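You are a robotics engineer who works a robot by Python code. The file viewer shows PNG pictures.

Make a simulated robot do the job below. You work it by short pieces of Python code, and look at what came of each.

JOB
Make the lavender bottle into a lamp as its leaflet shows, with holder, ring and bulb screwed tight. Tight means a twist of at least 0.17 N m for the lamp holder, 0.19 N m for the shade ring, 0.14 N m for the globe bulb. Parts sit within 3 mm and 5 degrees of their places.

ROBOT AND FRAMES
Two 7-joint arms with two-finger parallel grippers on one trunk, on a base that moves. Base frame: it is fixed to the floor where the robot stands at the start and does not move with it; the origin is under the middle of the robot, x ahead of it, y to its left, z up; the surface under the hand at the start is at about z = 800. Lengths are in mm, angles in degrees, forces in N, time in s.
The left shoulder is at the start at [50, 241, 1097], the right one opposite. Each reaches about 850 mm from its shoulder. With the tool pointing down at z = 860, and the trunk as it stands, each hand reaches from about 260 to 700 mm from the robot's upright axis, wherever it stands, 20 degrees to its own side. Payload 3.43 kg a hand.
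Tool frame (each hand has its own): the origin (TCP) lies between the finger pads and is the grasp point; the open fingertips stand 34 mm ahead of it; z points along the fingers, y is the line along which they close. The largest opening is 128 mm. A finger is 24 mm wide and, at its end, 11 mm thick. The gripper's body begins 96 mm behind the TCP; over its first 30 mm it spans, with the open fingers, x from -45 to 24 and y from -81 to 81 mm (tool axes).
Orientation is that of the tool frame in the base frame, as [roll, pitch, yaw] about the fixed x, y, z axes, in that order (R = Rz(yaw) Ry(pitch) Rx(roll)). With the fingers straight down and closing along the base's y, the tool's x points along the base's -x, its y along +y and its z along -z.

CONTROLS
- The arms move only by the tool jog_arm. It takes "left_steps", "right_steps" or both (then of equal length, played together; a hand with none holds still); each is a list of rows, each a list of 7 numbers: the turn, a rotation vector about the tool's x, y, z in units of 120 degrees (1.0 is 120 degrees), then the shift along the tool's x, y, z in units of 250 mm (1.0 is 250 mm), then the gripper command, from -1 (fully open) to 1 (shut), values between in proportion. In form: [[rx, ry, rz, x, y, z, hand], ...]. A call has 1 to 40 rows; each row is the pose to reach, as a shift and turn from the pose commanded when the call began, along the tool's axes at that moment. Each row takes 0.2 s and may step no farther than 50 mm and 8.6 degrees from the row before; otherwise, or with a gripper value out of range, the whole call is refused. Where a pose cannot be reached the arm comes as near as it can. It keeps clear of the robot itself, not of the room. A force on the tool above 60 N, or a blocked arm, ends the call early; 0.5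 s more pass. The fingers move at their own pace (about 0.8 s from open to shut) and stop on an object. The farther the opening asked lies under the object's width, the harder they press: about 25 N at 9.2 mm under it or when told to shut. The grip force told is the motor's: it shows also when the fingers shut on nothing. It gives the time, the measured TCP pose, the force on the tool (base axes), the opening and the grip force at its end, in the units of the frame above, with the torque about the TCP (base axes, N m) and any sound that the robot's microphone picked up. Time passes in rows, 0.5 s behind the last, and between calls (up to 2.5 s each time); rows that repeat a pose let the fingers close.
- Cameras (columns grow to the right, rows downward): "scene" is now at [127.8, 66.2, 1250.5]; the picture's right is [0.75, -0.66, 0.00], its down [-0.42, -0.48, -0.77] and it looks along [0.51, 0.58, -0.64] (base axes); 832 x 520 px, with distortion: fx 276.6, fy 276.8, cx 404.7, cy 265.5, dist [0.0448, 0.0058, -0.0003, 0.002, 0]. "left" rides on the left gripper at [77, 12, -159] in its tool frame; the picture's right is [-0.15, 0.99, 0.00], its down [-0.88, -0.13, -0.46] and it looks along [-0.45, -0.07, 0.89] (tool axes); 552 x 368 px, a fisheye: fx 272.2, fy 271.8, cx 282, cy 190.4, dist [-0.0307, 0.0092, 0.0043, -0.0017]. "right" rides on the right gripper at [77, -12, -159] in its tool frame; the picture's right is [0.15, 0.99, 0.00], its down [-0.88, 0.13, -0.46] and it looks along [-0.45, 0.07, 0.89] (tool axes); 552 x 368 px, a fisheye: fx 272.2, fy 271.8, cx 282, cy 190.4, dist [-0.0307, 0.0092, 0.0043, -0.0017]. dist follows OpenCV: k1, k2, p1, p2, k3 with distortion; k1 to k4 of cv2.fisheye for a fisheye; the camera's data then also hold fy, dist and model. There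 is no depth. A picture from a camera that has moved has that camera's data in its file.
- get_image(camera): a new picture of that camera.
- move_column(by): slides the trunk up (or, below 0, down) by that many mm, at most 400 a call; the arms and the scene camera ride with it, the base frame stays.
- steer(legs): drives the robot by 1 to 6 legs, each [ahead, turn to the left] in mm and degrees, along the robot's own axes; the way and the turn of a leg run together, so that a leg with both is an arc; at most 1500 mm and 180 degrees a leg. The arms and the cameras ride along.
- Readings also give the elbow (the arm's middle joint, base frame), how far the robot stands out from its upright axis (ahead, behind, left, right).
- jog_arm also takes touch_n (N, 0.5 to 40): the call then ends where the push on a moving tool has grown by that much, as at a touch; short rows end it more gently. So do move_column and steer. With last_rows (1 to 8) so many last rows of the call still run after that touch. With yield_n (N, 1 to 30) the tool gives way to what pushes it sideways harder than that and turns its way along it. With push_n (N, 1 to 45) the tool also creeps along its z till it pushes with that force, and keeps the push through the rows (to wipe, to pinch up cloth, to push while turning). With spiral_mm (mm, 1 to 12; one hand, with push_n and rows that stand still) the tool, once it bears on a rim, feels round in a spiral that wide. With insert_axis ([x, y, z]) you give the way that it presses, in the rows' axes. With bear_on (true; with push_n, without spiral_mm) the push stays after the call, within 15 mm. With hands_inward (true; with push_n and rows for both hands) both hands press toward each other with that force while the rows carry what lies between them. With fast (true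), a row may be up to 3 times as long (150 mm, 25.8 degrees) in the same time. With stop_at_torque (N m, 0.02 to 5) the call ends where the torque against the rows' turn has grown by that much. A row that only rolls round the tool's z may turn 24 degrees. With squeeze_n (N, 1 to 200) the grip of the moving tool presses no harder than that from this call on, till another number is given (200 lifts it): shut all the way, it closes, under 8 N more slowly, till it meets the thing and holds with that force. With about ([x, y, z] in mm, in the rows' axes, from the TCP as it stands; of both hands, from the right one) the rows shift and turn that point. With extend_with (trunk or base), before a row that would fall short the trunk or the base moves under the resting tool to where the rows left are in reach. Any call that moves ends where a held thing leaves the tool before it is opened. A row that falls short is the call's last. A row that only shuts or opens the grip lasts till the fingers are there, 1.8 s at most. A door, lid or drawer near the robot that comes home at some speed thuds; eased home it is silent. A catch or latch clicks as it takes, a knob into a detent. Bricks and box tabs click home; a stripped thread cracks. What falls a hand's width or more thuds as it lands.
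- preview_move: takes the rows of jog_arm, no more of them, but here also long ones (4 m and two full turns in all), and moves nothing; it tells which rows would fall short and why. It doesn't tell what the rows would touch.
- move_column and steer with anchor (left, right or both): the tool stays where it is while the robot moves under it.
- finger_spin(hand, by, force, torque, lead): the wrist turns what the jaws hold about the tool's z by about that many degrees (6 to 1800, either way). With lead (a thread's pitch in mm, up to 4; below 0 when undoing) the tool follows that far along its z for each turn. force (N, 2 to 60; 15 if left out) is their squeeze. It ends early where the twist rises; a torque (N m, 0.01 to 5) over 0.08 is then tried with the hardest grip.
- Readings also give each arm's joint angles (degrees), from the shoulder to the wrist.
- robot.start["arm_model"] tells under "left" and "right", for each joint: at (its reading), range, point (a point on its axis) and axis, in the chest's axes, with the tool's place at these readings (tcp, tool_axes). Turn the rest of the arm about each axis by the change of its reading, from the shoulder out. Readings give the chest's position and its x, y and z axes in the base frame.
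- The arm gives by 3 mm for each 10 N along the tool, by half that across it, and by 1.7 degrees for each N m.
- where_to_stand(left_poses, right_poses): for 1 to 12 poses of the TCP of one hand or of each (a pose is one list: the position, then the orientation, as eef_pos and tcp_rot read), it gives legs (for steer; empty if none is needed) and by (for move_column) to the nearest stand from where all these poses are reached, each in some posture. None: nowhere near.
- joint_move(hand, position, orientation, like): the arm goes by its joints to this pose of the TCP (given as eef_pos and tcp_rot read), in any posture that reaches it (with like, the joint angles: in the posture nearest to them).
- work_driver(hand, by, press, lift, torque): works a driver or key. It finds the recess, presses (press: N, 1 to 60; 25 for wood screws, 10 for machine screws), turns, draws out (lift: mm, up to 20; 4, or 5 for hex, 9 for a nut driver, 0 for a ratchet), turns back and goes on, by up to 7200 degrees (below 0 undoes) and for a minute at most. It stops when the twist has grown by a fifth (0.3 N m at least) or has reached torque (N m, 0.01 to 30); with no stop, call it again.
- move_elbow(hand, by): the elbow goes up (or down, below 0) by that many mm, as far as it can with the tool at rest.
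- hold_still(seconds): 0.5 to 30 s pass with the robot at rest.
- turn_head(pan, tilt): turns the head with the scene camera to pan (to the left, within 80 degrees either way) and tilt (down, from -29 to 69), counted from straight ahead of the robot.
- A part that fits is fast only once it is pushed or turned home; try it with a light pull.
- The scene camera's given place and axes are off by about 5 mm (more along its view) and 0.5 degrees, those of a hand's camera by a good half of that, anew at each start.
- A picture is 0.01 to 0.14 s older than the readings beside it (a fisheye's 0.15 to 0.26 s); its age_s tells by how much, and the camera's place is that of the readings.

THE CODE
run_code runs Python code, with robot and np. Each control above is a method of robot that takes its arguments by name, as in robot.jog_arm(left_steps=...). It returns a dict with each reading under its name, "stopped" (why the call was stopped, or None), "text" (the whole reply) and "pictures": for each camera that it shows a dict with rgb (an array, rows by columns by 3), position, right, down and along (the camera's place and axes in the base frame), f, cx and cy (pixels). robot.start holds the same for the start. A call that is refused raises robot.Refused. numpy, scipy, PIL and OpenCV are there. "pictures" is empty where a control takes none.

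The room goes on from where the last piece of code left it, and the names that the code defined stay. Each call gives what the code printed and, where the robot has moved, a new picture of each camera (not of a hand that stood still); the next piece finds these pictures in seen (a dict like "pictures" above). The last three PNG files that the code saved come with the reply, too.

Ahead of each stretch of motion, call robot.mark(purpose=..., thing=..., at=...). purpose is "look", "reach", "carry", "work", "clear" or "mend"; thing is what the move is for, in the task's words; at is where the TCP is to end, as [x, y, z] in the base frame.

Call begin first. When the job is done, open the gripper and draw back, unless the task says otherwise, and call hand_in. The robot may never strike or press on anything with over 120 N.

Request:
begin()

```text
The code runs in /workdir/runs/start0.
clock: 0.0
left_eef_pos: [304.6, 354.8, 1107.1]
left_tcp_rot: [-179.9, 0.1, -180.0]
left_wrist_force: [0.0, 0.1, 0.1]
left_moment: [0.0, 0.02, 0.03]
left_finger_gap: 128.4
left_gripper_force: 0.1
left_joint angles: [6.6, 123.5, 22.4, 112.5, 132.8, -100.3, 31.5]
left_elbow: [50.0, 495.9, 1275.4]
right_eef_pos: [437.5, 42.7, 1108.7]
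right_tcp_rot: [180.0, 0.0, -180.0]
right_wrist_force: [0.4, -0.8, 0.7]
right_moment: [0.0, 0.0, -0.03]
right_finger_gap: 127.9
right_gripper_force: 0.0
right_joint angles: [110.8, -2.5, -70.4, 63.4, 101.7, -115.2, 72.1]
right_elbow: [335.1, -210.1, 1212.7]
trunk travel left (down, up): [-269.0, 132.0]
robot x, y, heading: [-1.1, 1.3, -0.1]
stands out: [483.0, 280.0, 570.0, 295.0]
chest position: [-0.1, -0.5, 1096.4]
chest axes: [[1.0, 0.0, 0.0], [0.0, 1.0, 0.0], [0.0, 0.0, 1.0]]
head pan, tilt: [48.9, 39.8]
at 0 s; pictures: scene, right, left
```

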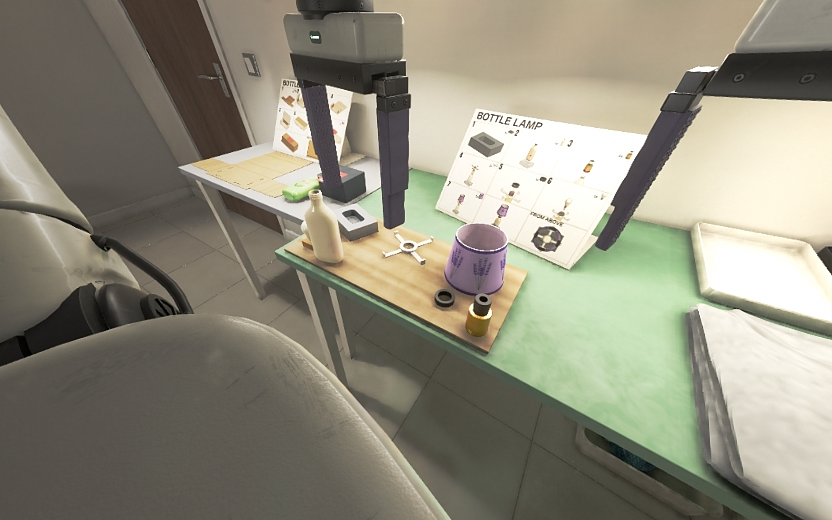

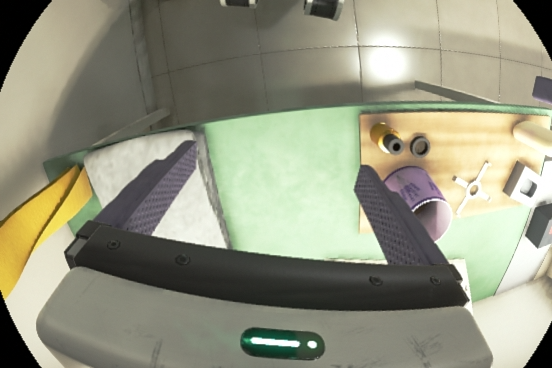

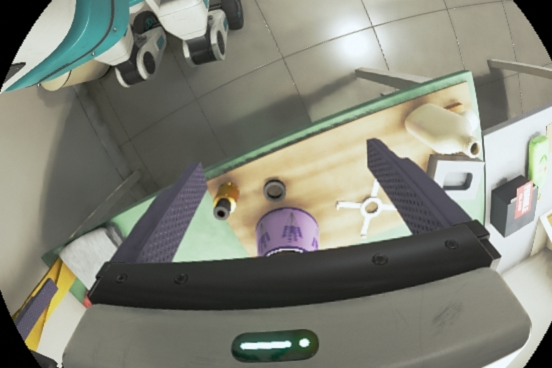

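```python
from PIL import Image
import cv2, json
print(robot.start.keys())
P=robot.start['pictures']
for k,v in P.items():
    print(k,{a:(b if a!='rgb' else b.shape) for a,b in v.items()})
print(robot.start['arm_model'])
def crop(pic,box,s,name):
    im=Image.fromarray(pic['rgb'] if isinstance(pic,dict) else pic).crop(box)
    im=im.resize((int(im.width*s),int(im.height*s)),Image.LANCZOS); im.save(name)
crop(P['scene'],(420,95,660,285),5,'a.png')
crop(P['scene'],(260,170,540,360),5,'b.png')
```

```text
dict_keys(['stopped', 'text', 'clock', 'left_eef_pos', 'left_tcp_rot', 'left_wrist_force', 'left_moment', 'left_finger_gap', 'left_gripper_force', 'left_joint angles', 'left_elbow', 'right_eef_pos', 'right_tcp_rot', 'right_wrist_force', 'right_moment', 'right_finger_gap', 'right_gripper_force', 'right_joint angles', 'right_elbow', 'trunk travel left (down, up)', 'robot x, y, heading', 'stands out', 'chest position', 'chest axes', 'head pan, tilt', 'pictures', 'arm_model'])
scene {'position': array([ 127.8,   66.2, 1250.5]), 'right': array([ 0.7535, -0.6574,  0.    ]), 'down': array([-0.4207, -0.4822, -0.7685]), 'along': array([ 0.5052,  0.5791, -0.6399]), 'f': 276.6, 'cx': 404.7, 'cy': 265.5, 'fy': 276.8, 'dist': array([ 0.0448,  0.0058, -0.0003,  0.002 ,  0.    ]), 'model': 'radial', 'age_s': 0.034, 'rgb': (520, 832, 3)}
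right {'position': array([ 359.5,   30.9, 1267.1]), 'right': array([-0.1452,  0.9894,  0.0016]), 'down': array([0.881 , 0.1286, 0.4553]), 'along': array([ 0.4502,  0.0676, -0.8904]), 'f': 272.2, 'cx': 282.0, 'cy': 190.4, 'fy': 271.8, 'dist': array([-0.0307,  0.0092,  0.0043, -0.0017]), 'model': 'fisheye', 'age_s': 0.212, 'rgb': (368, 552, 3)}
left {'position': array([ 227.9,  365.5, 1266.7]), 'right': array([0.1443, 0.9895, 0.0014]), 'down': array([ 0.8807, -0.1291,  0.4558]), 'along': array([ 0.4512, -0.0646, -0.8901]), 'f': 272.2, 'cx': 282.0, 'cy': 190.4, 'fy': 271.8, 'dist': array([-0.0307,  0.0092,  0.0043, -0.0017]), 'model': 'fisheye', 'age_s': 0.227, 'rgb': (368, 552, 3)}
{'left': {'at': [6.56, 123.54, 22.41, 112.52, 132.8, -100.3, 31.49], 'range': [[-66.0, 170.0], [-23.0, 147.0], [-147.0, 147.0], [2.0, 144.0], [-164.0, 164.0], [-115.0, 115.0], [-172.0, 172.0]], 'point': [[50.0, 176.8, 0.0], [50.0, 241.2, 0.0], [44.1, 318.7, 51.0], [48.1, 495.3, 178.6], [134.2, 459.8, 209.1], [305.4, 355.0, 245.6], [305.4, 355.0, 190.6]], 'axis': [[0.0, -1.0, 0.0], [0.9934, 0.0, 0.1143], [0.0631, -0.8335, -0.5489], [0.4668, 0.5108, -0.722], [-0.839, 0.5138, -0.1789], [-0.5223, -0.8528, 0.0001], [0.0, 0.0001, 1.0]], 'slides': [False, False, False, False, False, False, False], 'tcp': [305.4, 354.9, 9.6], 'tool_axes': [[-1.0, -0.0001, 0.0], [-0.0001, 1.0, -0.0001], [0.0, -0.0001, -1.0]]}, 'right': {'at': [110.77, -2.47, -70.43, 63.35, 101.65, -115.17, 72.08], 'range': [[-66.0, 170.0], [-23.0, 147.0], [-147.0, 147.0], [2.0, 144.0], [-164.0, 164.0], [-115.0, 115.0], [-172.0, 172.0]], 'point': [[50.0, -176.7, 0.0], [50.0, -241.1, 0.0], [136.9, -237.1, 33.0], [336.4, -208.9, 115.8], [381.3, -134.0, 160.4], [438.2, 41.6, 247.3], [438.2, 41.6, 192.3]], 'axis': [[0.0, -1.0, 0.0], [0.3547,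 0.0, -0.935], [0.9341, 0.0432, 0.3543], [-0.3207, -0.3347, 0.8861], [0.2788, 0.8607, 0.426], [0.9514, -0.3081, -0.0001], [0.0002, 0.0008, -1.0]], 'slides': [False, False, False, False, False, False, False], 'tcp': [438.2, 41.8, 11.3], 'tool_axes': [[-1.0, 0.0004, -0.0002], [0.0004, 1.0, 0.0008], [0.0002, 0.0008, -1.0]]}}
at 0 s; pictures: a.png, b.png
```

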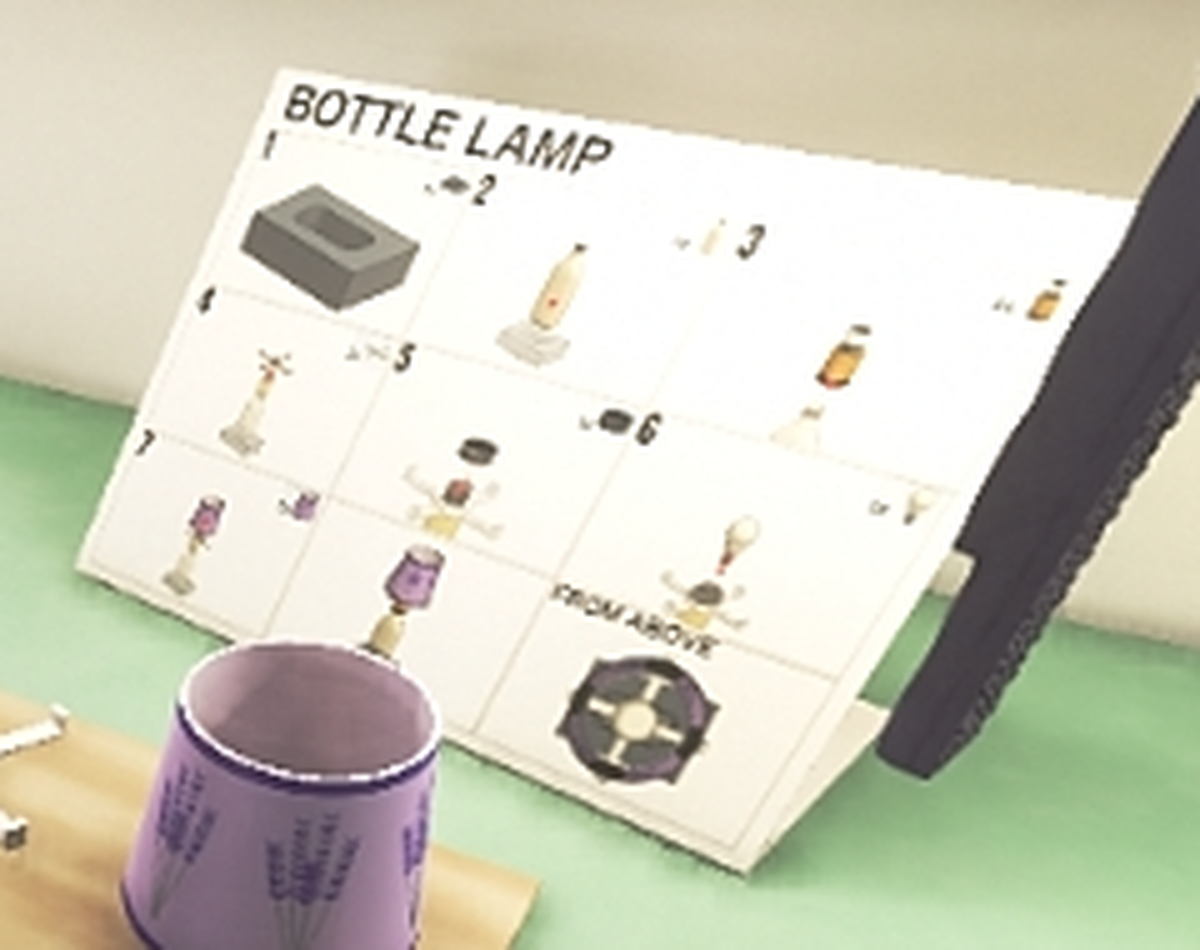

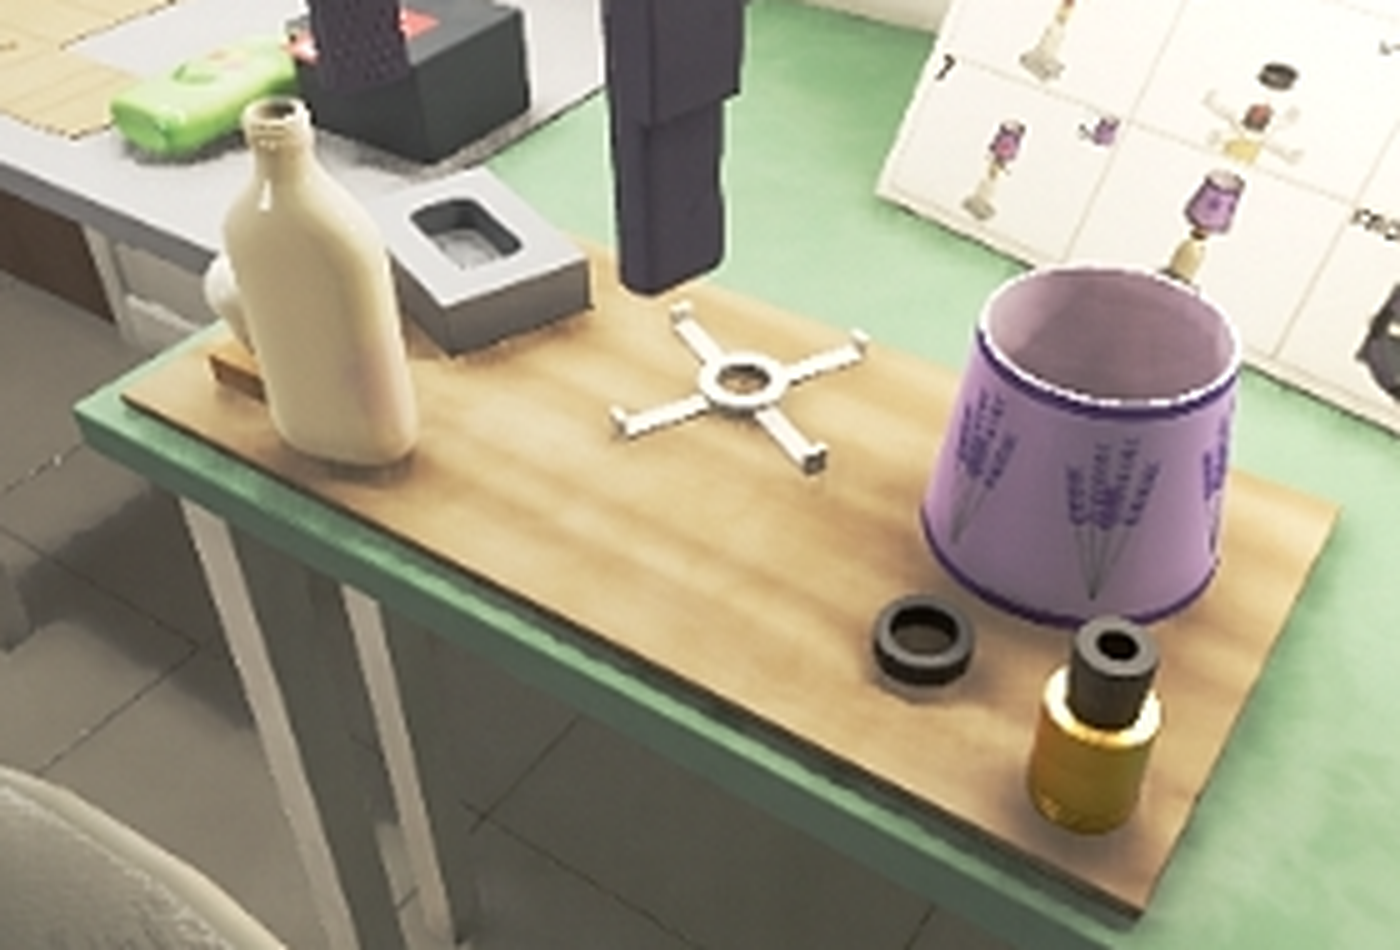

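```python
def ray(pic,u,v):
    K=np.array([[pic['f'],0,pic['cx']],[0,pic.get('fy',pic['f']),pic['cy']],[0,0,1.]])
    p=np.array([[[u,v]]],float)
    if pic.get('model')=='fisheye':
        x,y=(u-pic['cx'])/pic['f'],(v-pic['cy'])/pic['fy']
        td=np.hypot(x,y); k=pic['dist']; t=td
        for _ in range(20):
            t=td/(1+k[0]*t**2+k[1]*t**4+k[2]*t**6+k[3]*t**8)
        d=np.array([np.sin(t)*x/max(td,1e-9),np.sin(t)*y/max(td,1e-9),np.cos(t)])
    else:
        q=cv2.undistortPointsIter(p,K,np.array(pic['dist']),None,None,(3,50,1e-9))[0,0]
        d=np.array([q[0],q[1],1.])
    w=d[0]*pic['right']+d[1]*pic['down']+d[2]*pic['along']
    return w/np.linalg.norm(w)
def proj(pic,X):
    X=np.atleast_2d(np.array(X,float))-pic['position']
    c=np.stack([X@pic['right'],X@pic['down'],X@pic['along']],1)
    k=pic['dist']
    if pic.get('model')=='fisheye':
        r=np.hypot(c[:,0],c[:,1]); t=np.arctan2(r,c[:,2])
        td=t*(1+k[0]*t**2+k[1]*t**4+k[2]*t**6+k[3]*t**8)
        x=td*c[:,0]/np.maximum(r,1e-9); y=td*c[:,1]/np.maximum(r,1e-9)
    else:
        a=c[:,0]/c[:,2]; b=c[:,1]/c[:,2]; r2=a*a+b*b
        f=1+k[0]*r2+k[1]*r2**2+k[4]*r2**3
        x=a*f+2*k[2]*a*b+k[3]*(r2+2*a*a); y=b*f+k[2]*(r2+2*b*b)+2*k[3]*a*b
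    return np.stack([pic['cx']+pic['f']*x,pic['cy']+pic['fy']*y],1)
def onz(pic,u,v,z):
    d=ray(pic,u,v); return pic['position']+d*(z-pic['position'][2])/d[2]
def tri(*obs):
    A=np.zeros((3,3)); b=np.zeros(3)
    for pic,u,v in obs:
        d=ray(pic,u,v); M=np.eye(3)-np.outer(d,d); A+=M; b+=M@pic['position']
    X=np.linalg.solve(A,b)
    return X.round(1),[ (proj(p,X)[0]-[u,v]).round(1) for p,u,v in obs]
from PIL import ImageDraw
def cropg(pic,box,s,name,step=10,pts=None):
    im=Image.fromarray(pic['rgb']).crop(box)
    im=im.resize((int(im.width*s),int(im.height*s)),Image.BICUBIC)
    d=ImageDraw.Draw(im)
    for x in range((box[0]//step+1)*step,box[2],step):
        X=(x-box[0]+.5)*s; d.line([X,0,X,8],fill=(255,0,0)); d.text((X+2,8),str(x),fill=(255,0,0))
    for y in range((box[1]//step+1)*step,box[3],step):
        Y=(y-box[1]+.5)*s; d.line([0,Y,8,Y],fill=(255,0,0)); d.text((10,Y-5),str(y),fill=(255,0,0))
    if pts is not None:
        for u,v in pts:
            X=(u-box[0]+.5)*s; Y=(v-box[1]+.5)*s
            d.ellipse([X-1.2,Y-1.2,X+1.2,Y+1.2],fill=(0,80,255))
    im.save(name)
np.set_printoptions(suppress=True,precision=2,linewidth=150)
cropg(P['left'],(320,80,520,250),6,'a.png')
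cropg(P['left'],(190,160,340,270),8,'b.png')
cropg(P['right'],(350,95,552,255),6,'c.png')
```

```text
at 0 s; pictures: a.png, b.png, c.png
```

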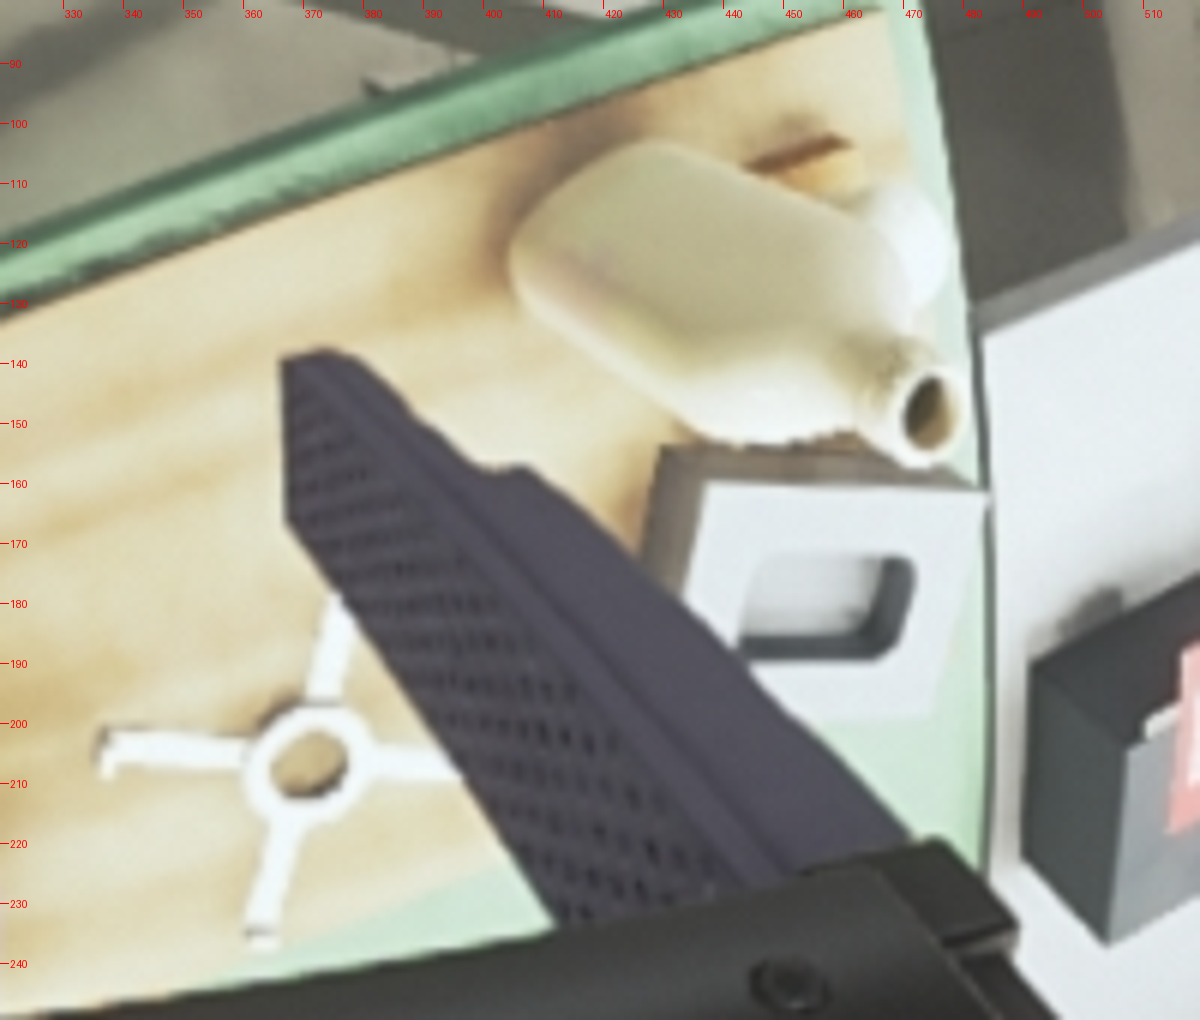

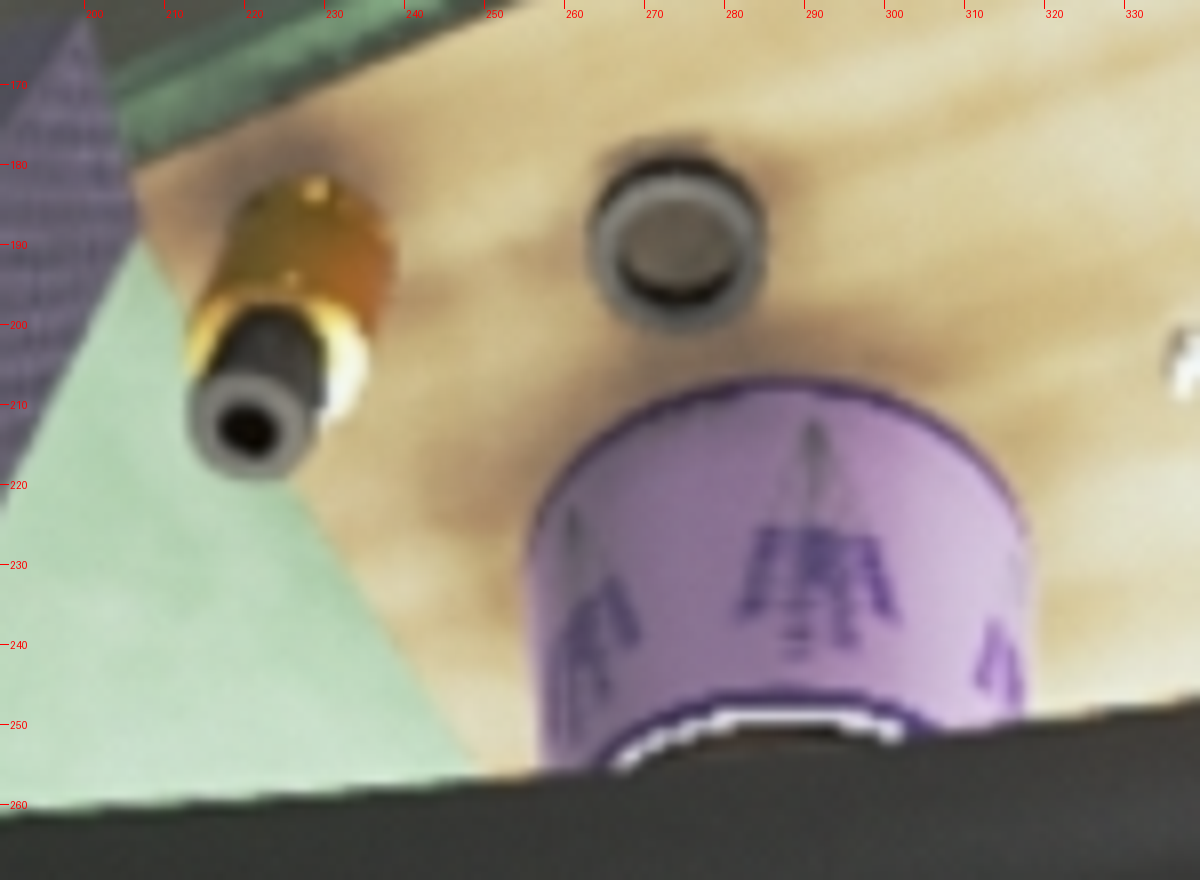

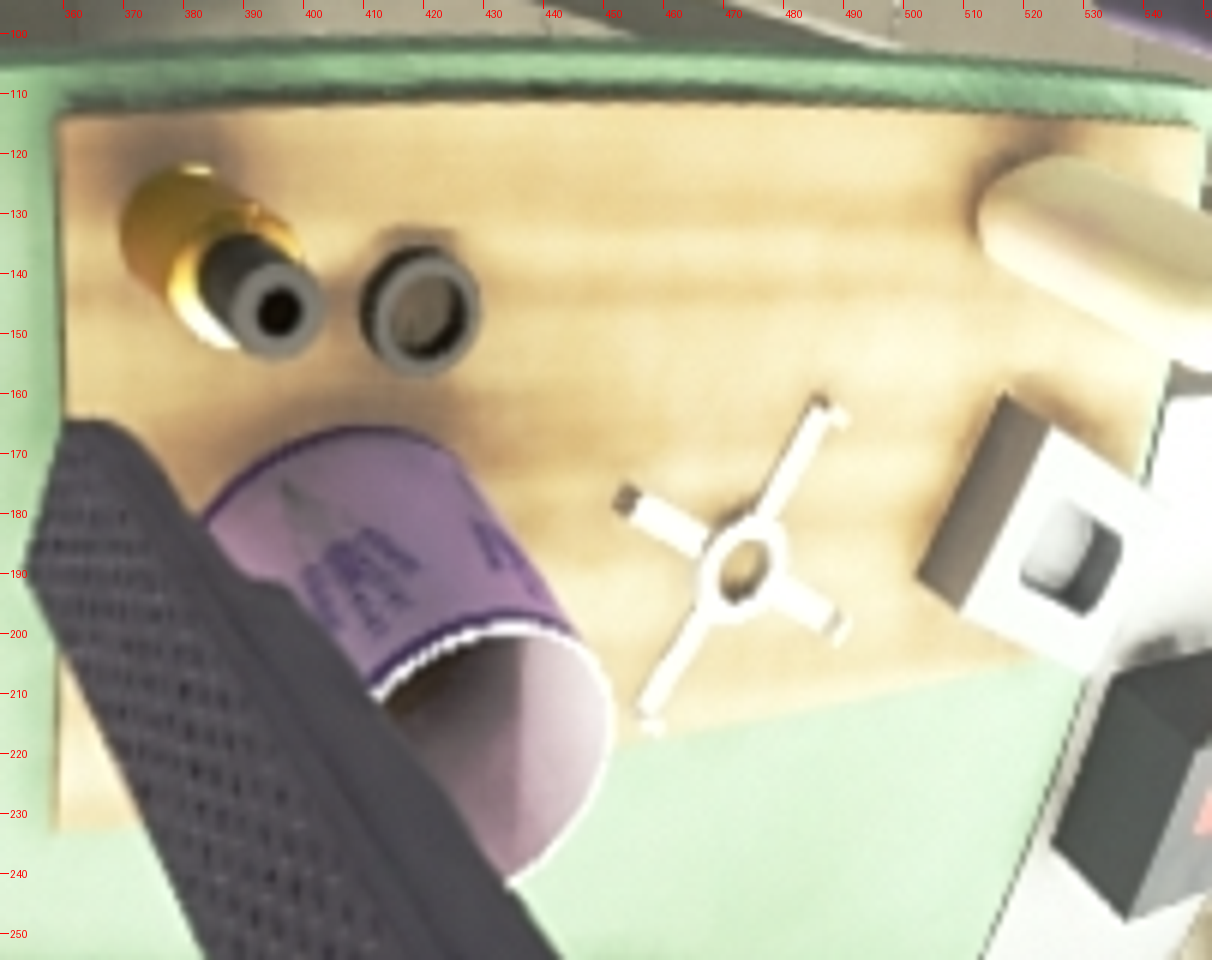

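```python
S,L,R=P['scene'],P['left'],P['right']
def sb(x,y): return (S,260+x/5-.5,170+y/5-.5)
print('holder top',tri(sb(1119,646),(L,220.3,212.8),(R,395.7,146.2)))
print('ring top',tri(sb(922,632),(L,274,191),(R,420.3,147.3)))
print('spider',tri(sb(743,378),(L,370.9,206.8),(R,473.7,189.2)))
print('bottle top',tri(sb(276,106),(L,474.3,148.2)))
print('board corner near right',tri(sb(1138,905),(L,206,181),(R,359,114)))
print('board corner near left',tri(sb(122,397),(L,466,81),(R,549,115)))
print('foot corner top',tri(sb(447,305),(L,437,160),(R,525,165.3)))
print('foot corner bottom',tri(sb(452,356),(L,429.7,153.7),(R,517,160)))
print('foot corner2 top',tri(sb(587,258),(R,509.5,196.3)))
print('board far right',tri(sb(1340,505),(R,358,233)))
print('shade top',tri(sb(1108,337),(R,428,222)))
cropg(S,(280,180,400,275),10,'a.png')
cropg(S,(420,215,530,345),8,'b.png')
cropg(S,(260,60,380,180),8,'c.png')
```

```text
holder top (array([450.5, 227.9, 888.5]), [array([-0.6,  3.5]), array([-0.7,  2.3]), array([2.6, 1.3])])
ring top (array([457.5, 317.2, 819.9]), [array([0.2, 3.2]), array([-0.3,  2. ]), array([2.7, 0.9])])
spider (array([520.3, 501.9, 821.3]), [array([0.1, 3.1]), array([-0.2,  2.1]), array([2.4, 0.9])])
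bottle top (array([ 338.4,  587.7, 1005. ]), [array([-0.6,  0.2]), array([-0.3,  0.9])])
board corner near right (array([426.8, 185. , 801.6]), [array([-1.2,  4.2]), array([-1.2,  2.5]), array([2.8, 1.8])])
board corner near left (array([276.5, 721.6, 807.9]), [array([0.6, 2.1]), array([-0.1,  0.7]), array([1.8, 0.7])])
foot corner top (array([424. , 630.5, 845.5]), [array([0.2, 2.8]), array([-0.2,  1.9]), array([2.2, 0.8])])
foot corner bottom (array([423.4, 632.1, 812.5]), [array([0.2, 2.6]), array([-0.1,  1.7]), array([2.1, 0.7])])
foot corner2 top (array([510.8, 618.4, 846.5]), [array([1.1, 2.4]), array([2.3, 1.2])])
board far right (array([658.6, 240.6, 828.3]), [array([2.1, 2.4]), array([3.1, 1.2])])
shade top (array([556.8, 316.5, 928.3]), [array([1.3, 2.4]), array([2.7, 1.4])])
at 0 s; pictures: a.png, b.png, c.png
```

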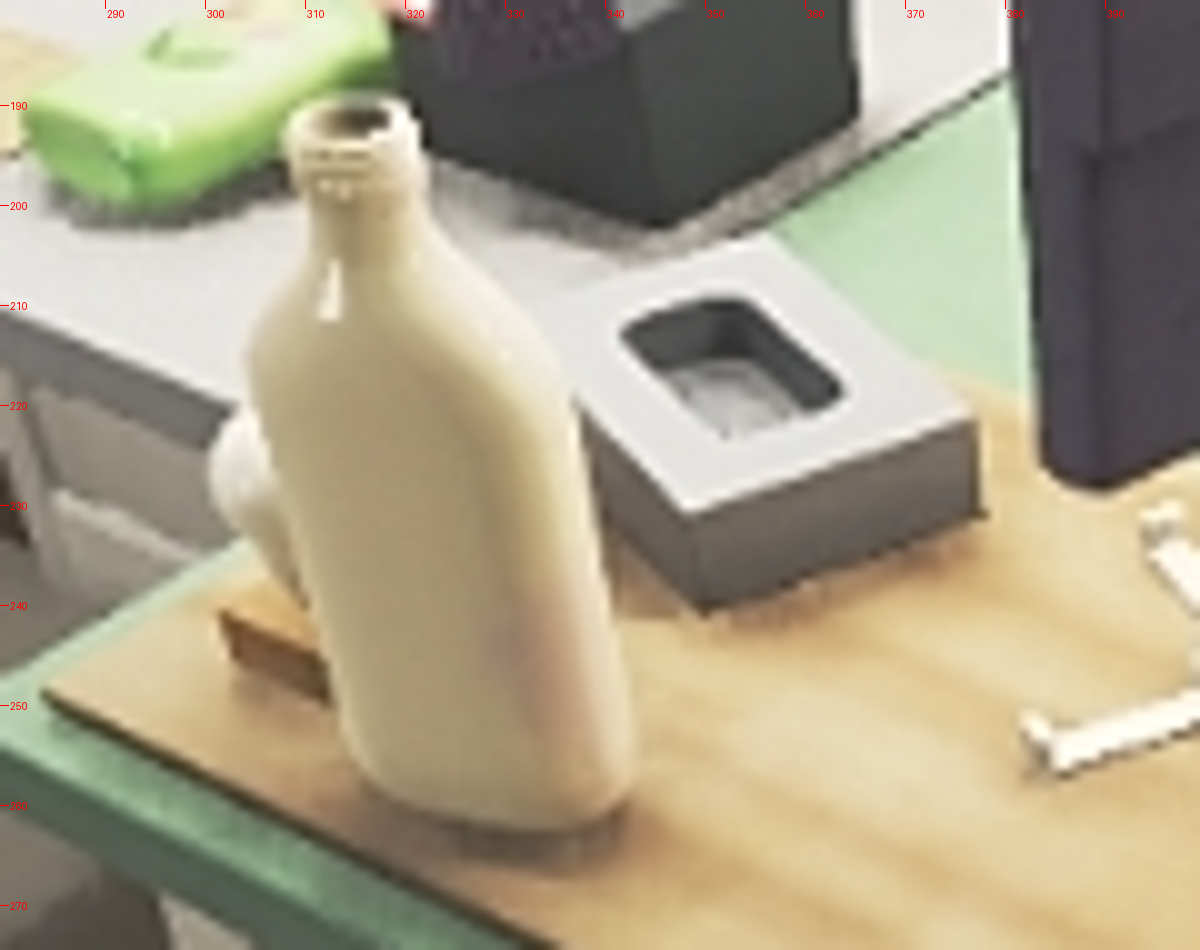

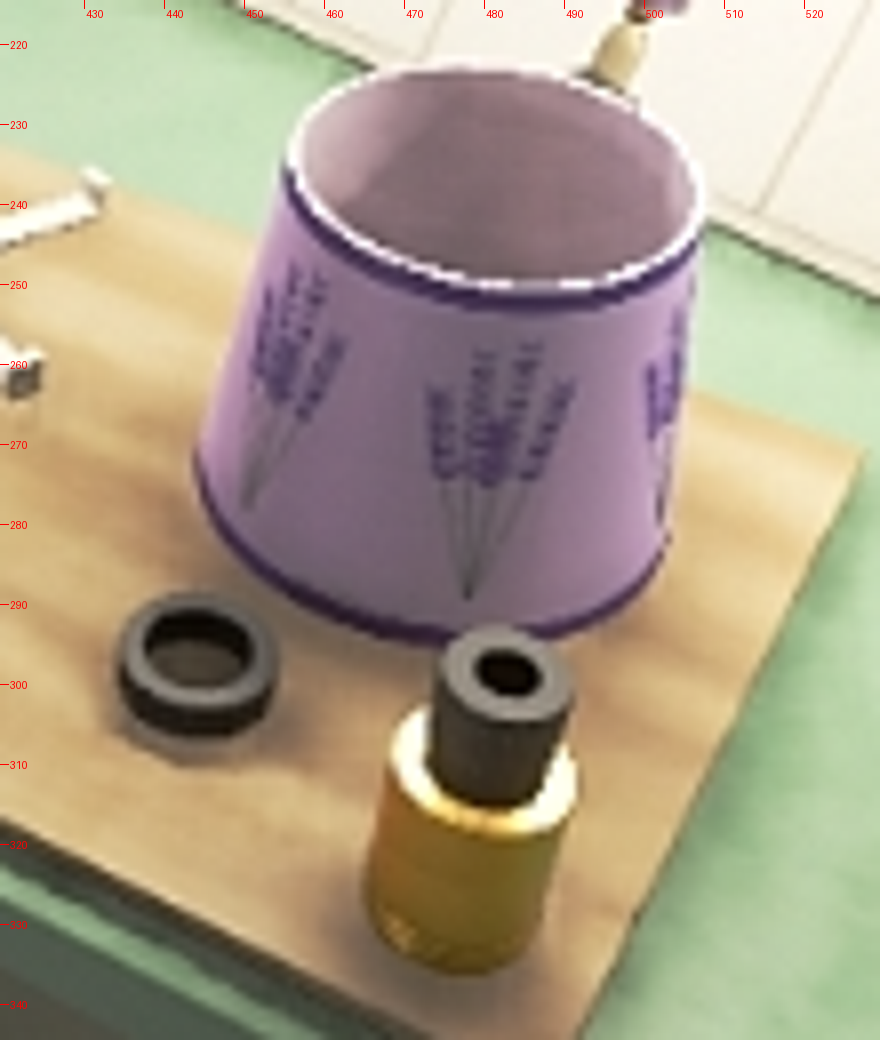

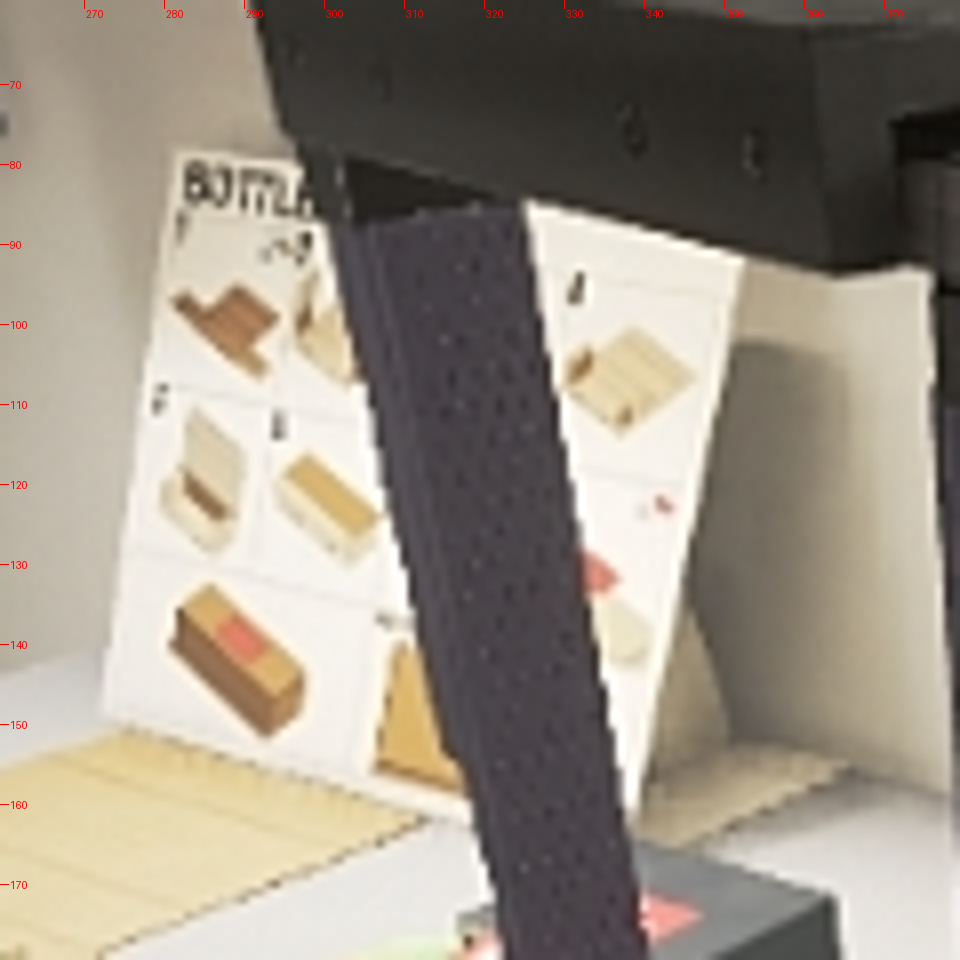

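```python
from scipy.spatial.transform import Rotation as Rot, Slerp
from scipy.optimize import least_squares
AM=robot.start['arm_model']
def fk(h,q,full=False):
    m=AM[h]; Rr=np.eye(3); t=np.zeros(3); pts=[]
    for i in range(7):
        a=np.array(m['axis'][i]); a=a/np.linalg.norm(a); p=np.array(m['point'][i])
        pts.append(Rr@p+t)
        Ri=Rot.from_rotvec(a*np.radians(q[i]-m['at'][i])).as_matrix()
        t=t+Rr@(p-Ri@p); Rr=Rr@Ri
    T=Rr@np.array(m['tool_axes']).T; x=Rr@np.array(m['tcp'])+t
    return (x,T,pts) if full else (x,T)
for h in ['left','right']:
    x,T,pts=fk(h,AM[h]['at'],True)
    print(h,np.linalg.norm(pts[3]-pts[1]),np.linalg.norm(pts[5]-pts[3]))
# rough places
for n,(u,v,z) in dict(footA=(348.8,230.6,846),footB=(377,221.2,846),footC=(355.5,202.5,846),pocket=(352.5,216,846),bulb=(309,226,872),tabNL=(275,251,800),legbot=(345,388,0)).items():
    print(n,onz(S,u,v+2.5,z))
print('bulb',tri((S,309,228),(L,468,122.5)))
for n,(u,v,z) in dict(footA=(437,160,846),footD=(484.5,161.5,846),footC=(474,199,846),tabNL=(470,70,800),leg=(358,73,0),leg2=(490,62,0),wheel=(208,62,0),wheel2=(138,83,0),wheel3=(238,28,0)).items():
    print('L',n,onz(L,u,v+1.5,z))
for n,(u,v,z) in dict(w1=(323,20,0),w2=(238,7,0),leg=(416,84,0),leg3=(168,112,0)).items():
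    print('R',n,onz(R,u,v,z))
print('leaflet', onz(S,435,208,802),onz(S,569,270,802))
def down(yaw): return [180,0,180+yaw]
print(robot.where_to_stand(left_poses=[[338,588,1000]+down(0),[475,690,1010]+down(0),[475,690,1170]+down(0),[335,690,870]+down(0)],
 right_poses=[[450,228,860]+down(60),[457,317,845]+down(60),[520,502,845]+down(60),[557,316,920]+down(60),[475,690,1060]+down(60),[475,690,1270]+down(60)])['text'])
```

```text
left 310.59359297963636 300.62664552564195
right 310.59851899196167 300.67547289394923
footA [423.58 631.02 846.  ]
footB [508.56 620.18 846.  ]
footC [524.31 751.87 846.  ]
pocket [472.6  688.88 846.  ]
bulb [340.04 678.42 872.  ]
tabNL [255.84 738.59 800.  ]
legbot [325.85 707.4    0.  ]
bulb (array([341.5, 678.9, 872.9]), [array([ 0.4, -0.1]), array([ 0.1, -0.5])])
L footA [423.02 630.47 846.  ]
L footD [438.79 759.31 846.  ]
L footC [526.8  747.59 846.  ]
L tabNL [255.65 739.51 800.  ]
L leg [319.93 711.77   0.  ]
L leg2 [ 246.6  1543.67    0.  ]
L wheel [167.41  30.44   0.  ]
L wheel2 [ 171.53 -356.88    0.  ]
L wheel3 [ 35.97 195.34   0.  ]
R w1 [122.57 184.21   0.  ]
R w2 [ 112.56 -202.86    0.  ]
R leg [315.32 699.86   0.  ]
R leg3 [ 648.55 -496.87    0.  ]
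leaflet [757.08 632.69 802.  ] [772.45 195.67 802.  ]
legs: None
by: None
at 0 s; pictures: scene
```

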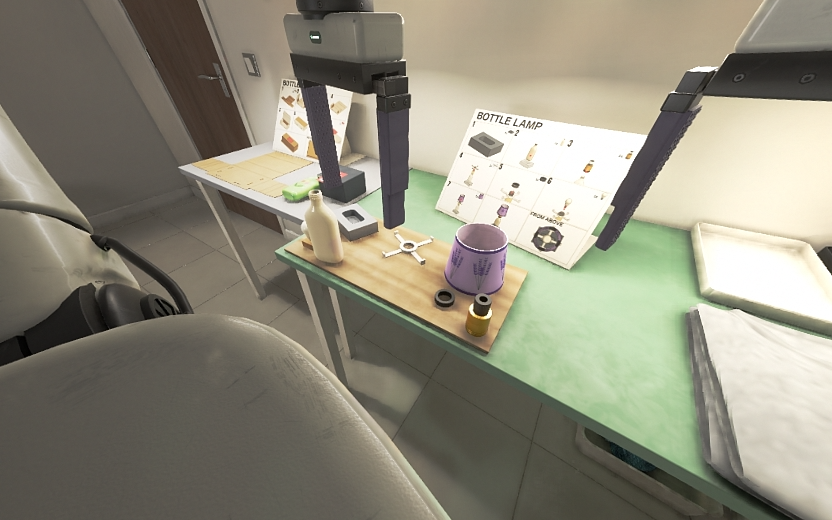

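```python
import time
def Rdown(yaw): return Rot.from_euler('xyz',[180,0,180+yaw],degrees=True).as_matrix()
def ik(h,x,T,q0,w=0.0):
    rg=np.array(AM[h]['range'])
    def f(q):
        a,B=fk(h,q)
        return np.r_[(a-x),300*Rot.from_matrix(B@T.T).as_rotvec(),w*(q-q0)]
    r=least_squares(f,np.clip(q0,rg[:,0]+3.1,rg[:,1]-3.1),bounds=(rg[:,0]+3,rg[:,1]-3),max_nfev=40)
    return r.x,np.linalg.norm(r.fun[:6])
t0=time.time()
for z in [-400,-170,-60,40]:
    print('z rel chest',z)
    for x in [300,400,500,600]:
        row=[]
        for y in [450,300,150,50,-50,-150]:
            best=1e9
            for q0 in [np.array(AM['left']['at']),np.array([70,30,60,80,-60,90,0.])]:
                q,e=ik('left',np.array([x,y,z]),Rdown(-20),q0)
                best=min(best,e)
                if e<1: break
            row.append(round(best))
        print('  x',x,row)
print(time.time()-t0)
```

```text
z rel chest -400
  x 300 [0, 0, 66, 131, 0, 0]
  x 400 [0, 9, 80, 60, 58, 109]
  x 500 [0, 52, 114, 77, 96, 147]
  x 600 [97, 110, 92, 58, 132, 186]
z rel chest -170
  x 300 [0, 0, 0, 0, 0, 0]
  x 400 [0, 0, 0, 0, 0, 0]
  x 500 [0, 0, 0, 0, 0, 12]
  x 600 [13, 27, 86, 69, 182, 235]
z rel chest -60
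  x 300 [0, 0, 0, 0, 0, 0]
  x 400 [0, 0, 0, 0, 0, 0]
  x 500 [0, 0, 0, 0, 0, 25]
  x 600 [17, 29, 0, 2, 29, 75]
z rel chest 40
  x 300 [0, 0, 0, 0, 0, 0]
  x 400 [0, 0, 0, 0, 0, 9]
  x 500 [0, 0, 0, 0, 0, 48]
  x 600 [45, 55, 26, 30, 56, 99]
3.9700663089752197
at 0 s; pictures: none, as the robot has not moved
```

```python
print(tri((L,207,62),(R,322,19)), tri((L,139,83),(R,238,7)))
cropg(L,(0,0,280,130),4,'a.png')
# rectify leaflet
src=np.float32([[475.5,108.5],[655,136],[569.3,270],[435,208.5]])
dst=np.float32([[0,0],[1300,0],[1300,950],[0,950]])
imgs=[robot.get_image(camera='scene')['pictures']['scene']['rgb'].astype(float) for _ in range(4)]
avg=np.mean(imgs,0)
H=cv2.getPerspectiveTransform(src,dst)
w=cv2.warpPerspective(avg,H,(1300,950),flags=cv2.INTER_CUBIC)
w=np.clip((np.clip(w,0,255)/255)**2.2*255,0,255).astype(np.uint8)
Image.fromarray(w).save('b.png')
print(np.abs(imgs[0]-imgs[1]).mean())
r=robot.where_to_stand(left_poses=[[338,588,1000]+down(0),[475,690,1010]+down(0),[475,690,1170]+down(0),[335,690,870]+down(0)],
 right_poses=[[450,228,860]+down(30),[457,317,845]+down(30),[520,502,845]+down(30),[557,316,920]+down(30),[475,690,1060]+down(30),[475,690,1150]+down(30)]);print(r['text'])
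```

```text
(array([185.8, 132.1, 384.7]), [array([1. , 1.5]), array([-0.3, -1.8])]) (array([ 185.7, -132.9,  382. ]), [array([0.2, 0.3]), array([-0.1, -0.4])])
0.7832955806213018
legs: None
by: None
at 0 s; pictures: scene, a.png, b.png
```

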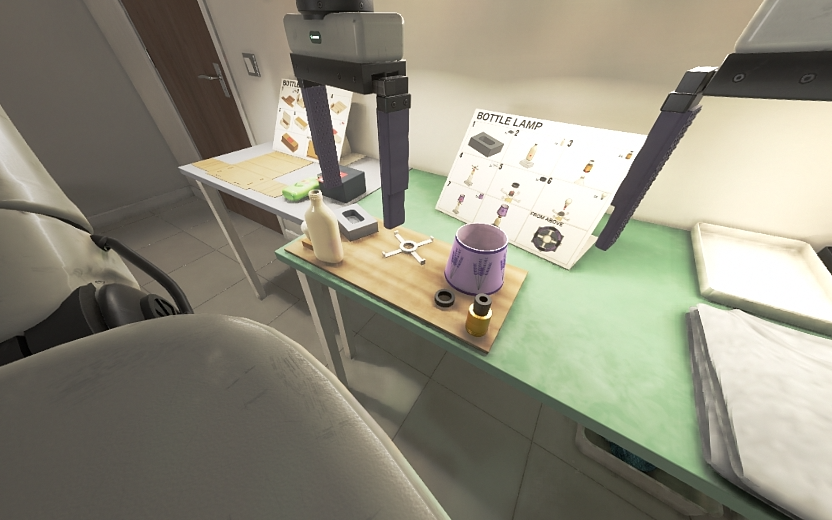

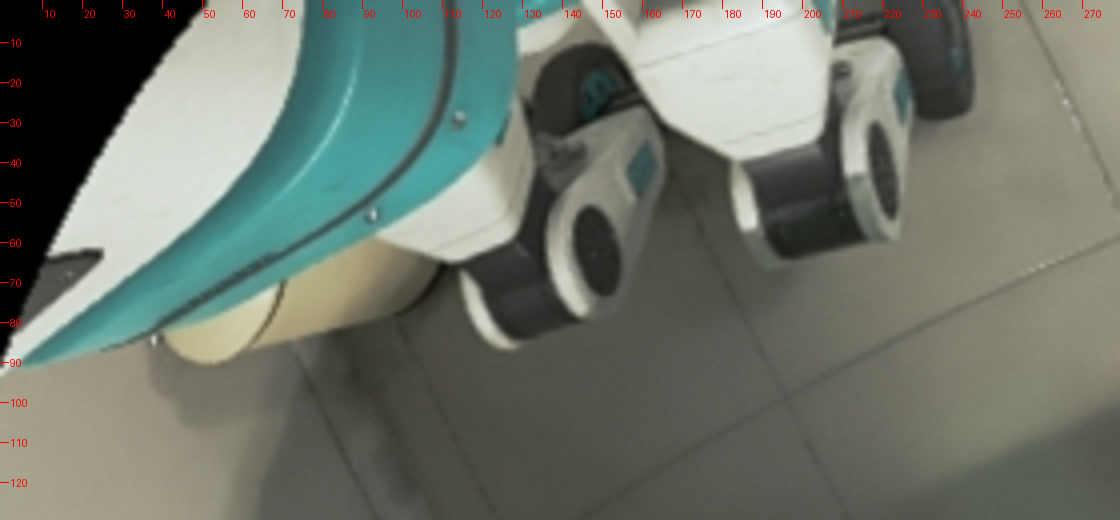

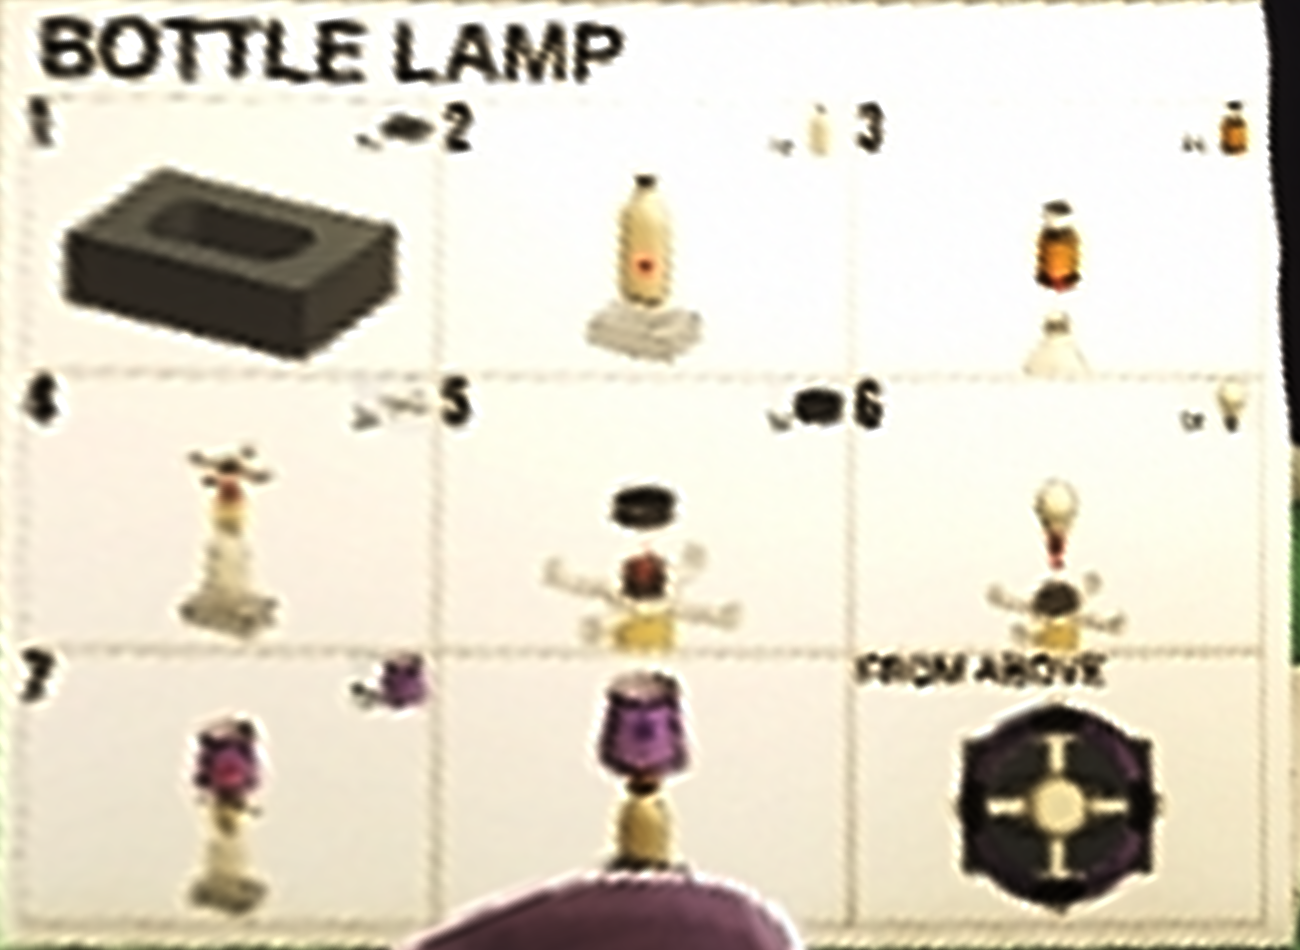

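```python
LOG=[]   # stored views
last=robot.start
def snap(cam,n=4):
    ps=[robot.get_image(camera=cam)['pictures'][cam] for _ in range(n)]
    p=dict(ps[-1]); p['rgb']=np.mean([q['rgb'].astype(float) for q in ps],0).round().astype(np.uint8); p['cam']=cam
    return p
V={}
for c in ['scene','left','right']: V[c[0].upper()+'0']=snap(c)
robot.mark(purpose='reach',thing='lavender bottle',at=[205,958,1107])
r=robot.steer(legs=[[0,86],[520,0],[0,-66]]); print(r['text'])
robot.mark(purpose='look',thing='lamp parts',at=r['left_eef_pos'])
r=robot.turn_head(pan=-8,tilt=45); print(r['text']); last=r
```

```text
clock: 9.7
left_eef_pos: [190.6, 961.2, 1106.9]
left_tcp_rot: [-180.0, 0.0, -159.1]
left_wrist_force: [0.3, 0.4, 0.3]
left_moment: [-0.02, 0.0, -0.02]
left_finger_gap: 128.4
left_gripper_force: 0.1
left_joint angles: [6.5, 123.6, 22.4, 112.6, 132.8, -100.3, 31.5]
left_elbow: [-101.7, 1002.8, 1274.7]
right_eef_pos: [425.6, 717.3, 1108.2]
right_tcp_rot: [179.9, 0.1, -159.1]
right_wrist_force: [0.1, 0.5, 0.5]
right_moment: [0.01, 0.01, 0.02]
right_finger_gap: 127.9
right_gripper_force: 0.1
right_joint angles: [110.7, -2.6, -70.4, 63.3, 101.5, -115.2, 72.1]
right_elbow: [421.7, 445.8, 1213.7]
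trunk travel left (down, up): [-269.0, 132.0]
robot x, y, heading: [34.7, 517.5, 21.0]
stands out: [483.0, 280.0, 570.0, 295.0]
chest position: [32.2, 521.2, 1097.1]
chest axes: [[0.9341, 0.3571, 0.0001], [-0.3571, 0.9341, -0.0002], [-0.0001, 0.0001, 1.0]]
head pan, tilt: [48.9, 39.8]
clock: 11.3
left_eef_pos: [191.0, 961.0, 1107.1]
left_tcp_rot: [-180.0, 0.0, -159.1]
left_wrist_force: [0.2, 0.3, -0.2]
left_moment: [0.01, 0.03, 0.01]
left_finger_gap: 128.4
left_gripper_force: 0.0
left_joint angles: [6.5, 123.6, 22.4, 112.6, 132.8, -100.2, 31.5]
left_elbow: [-99.8, 1000.8, 1275.9]
right_eef_pos: [425.8, 716.9, 1108.2]
right_tcp_rot: [-180.0, 0.1, -159.1]
right_wrist_force: [0.5, 0.3, -0.3]
right_moment: [-0.01, -0.02, 0.03]
right_finger_gap: 127.9
right_gripper_force: 0.1
right_joint angles: [110.7, -2.6, -70.4, 63.3, 101.5, -115.2, 72.1]
right_elbow: [421.7, 445.8, 1213.7]
trunk travel left (down, up): [-269.0, 132.0]
robot x, y, heading: [34.8, 517.5, 21.0]
stands out: [483.0, 280.0, 570.0, 295.0]
chest position: [32.4, 521.1, 1097.1]
chest axes: [[0.9342, 0.3568, 0.0], [-0.3568, 0.9342, 0.0], [0.0, 0.0, 1.0]]
head pan, tilt: [-8.1, 45.1]
at 11 s; pictures: scene, right, left
```

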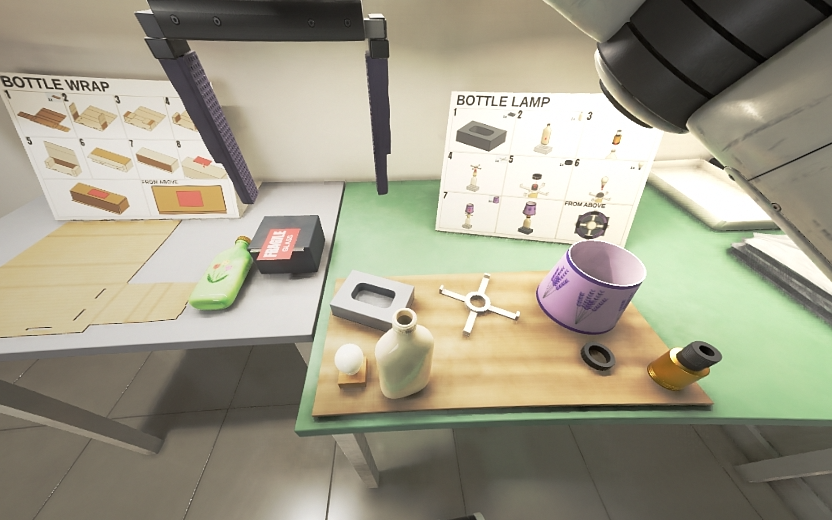

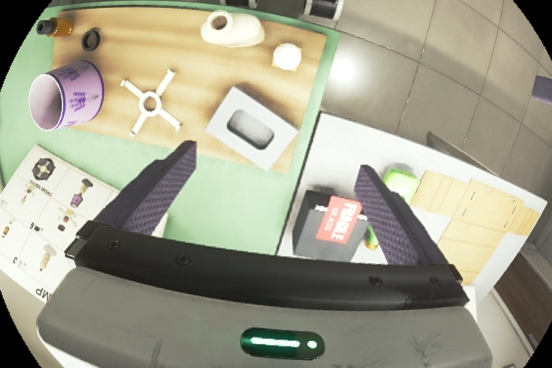

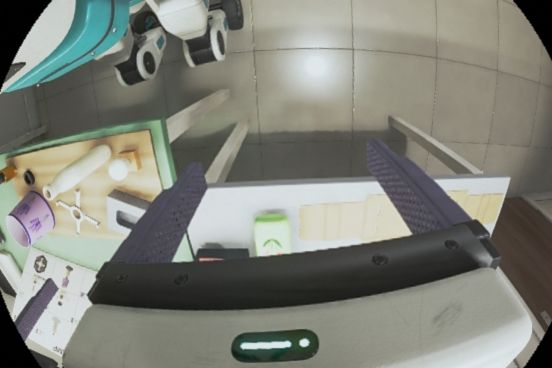

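```python
for c in ['scene','left','right']: V[c[0].upper()+'1']=snap(c)
for k,v in V.items(): print(k,v['position'],v['along'])
cropg(V['S1'],(290,255,450,440),6,'a.png')
cropg(V['R1'],(190,0,350,185),6,'b.png')
cropg(V['L1'],(30,110,190,250),7,'c.png')
```

```text
S0 [ 127.8   66.2 1250.5] [ 0.51  0.58 -0.64]
L0 [ 227.9  365.5 1266.7] [ 0.45 -0.06 -0.89]
R0 [ 359.5   30.9 1267.1] [ 0.45  0.07 -0.89]
S1 [ 179.4  564.3 1242.6] [ 0.69  0.16 -0.71]
L1 [ 116.   944.7 1266.2] [ 0.45  0.1  -0.89]
R1 [ 358.8  677.7 1266.2] [ 0.4   0.22 -0.89]
at 11 s; pictures: a.png, b.png, c.png
```

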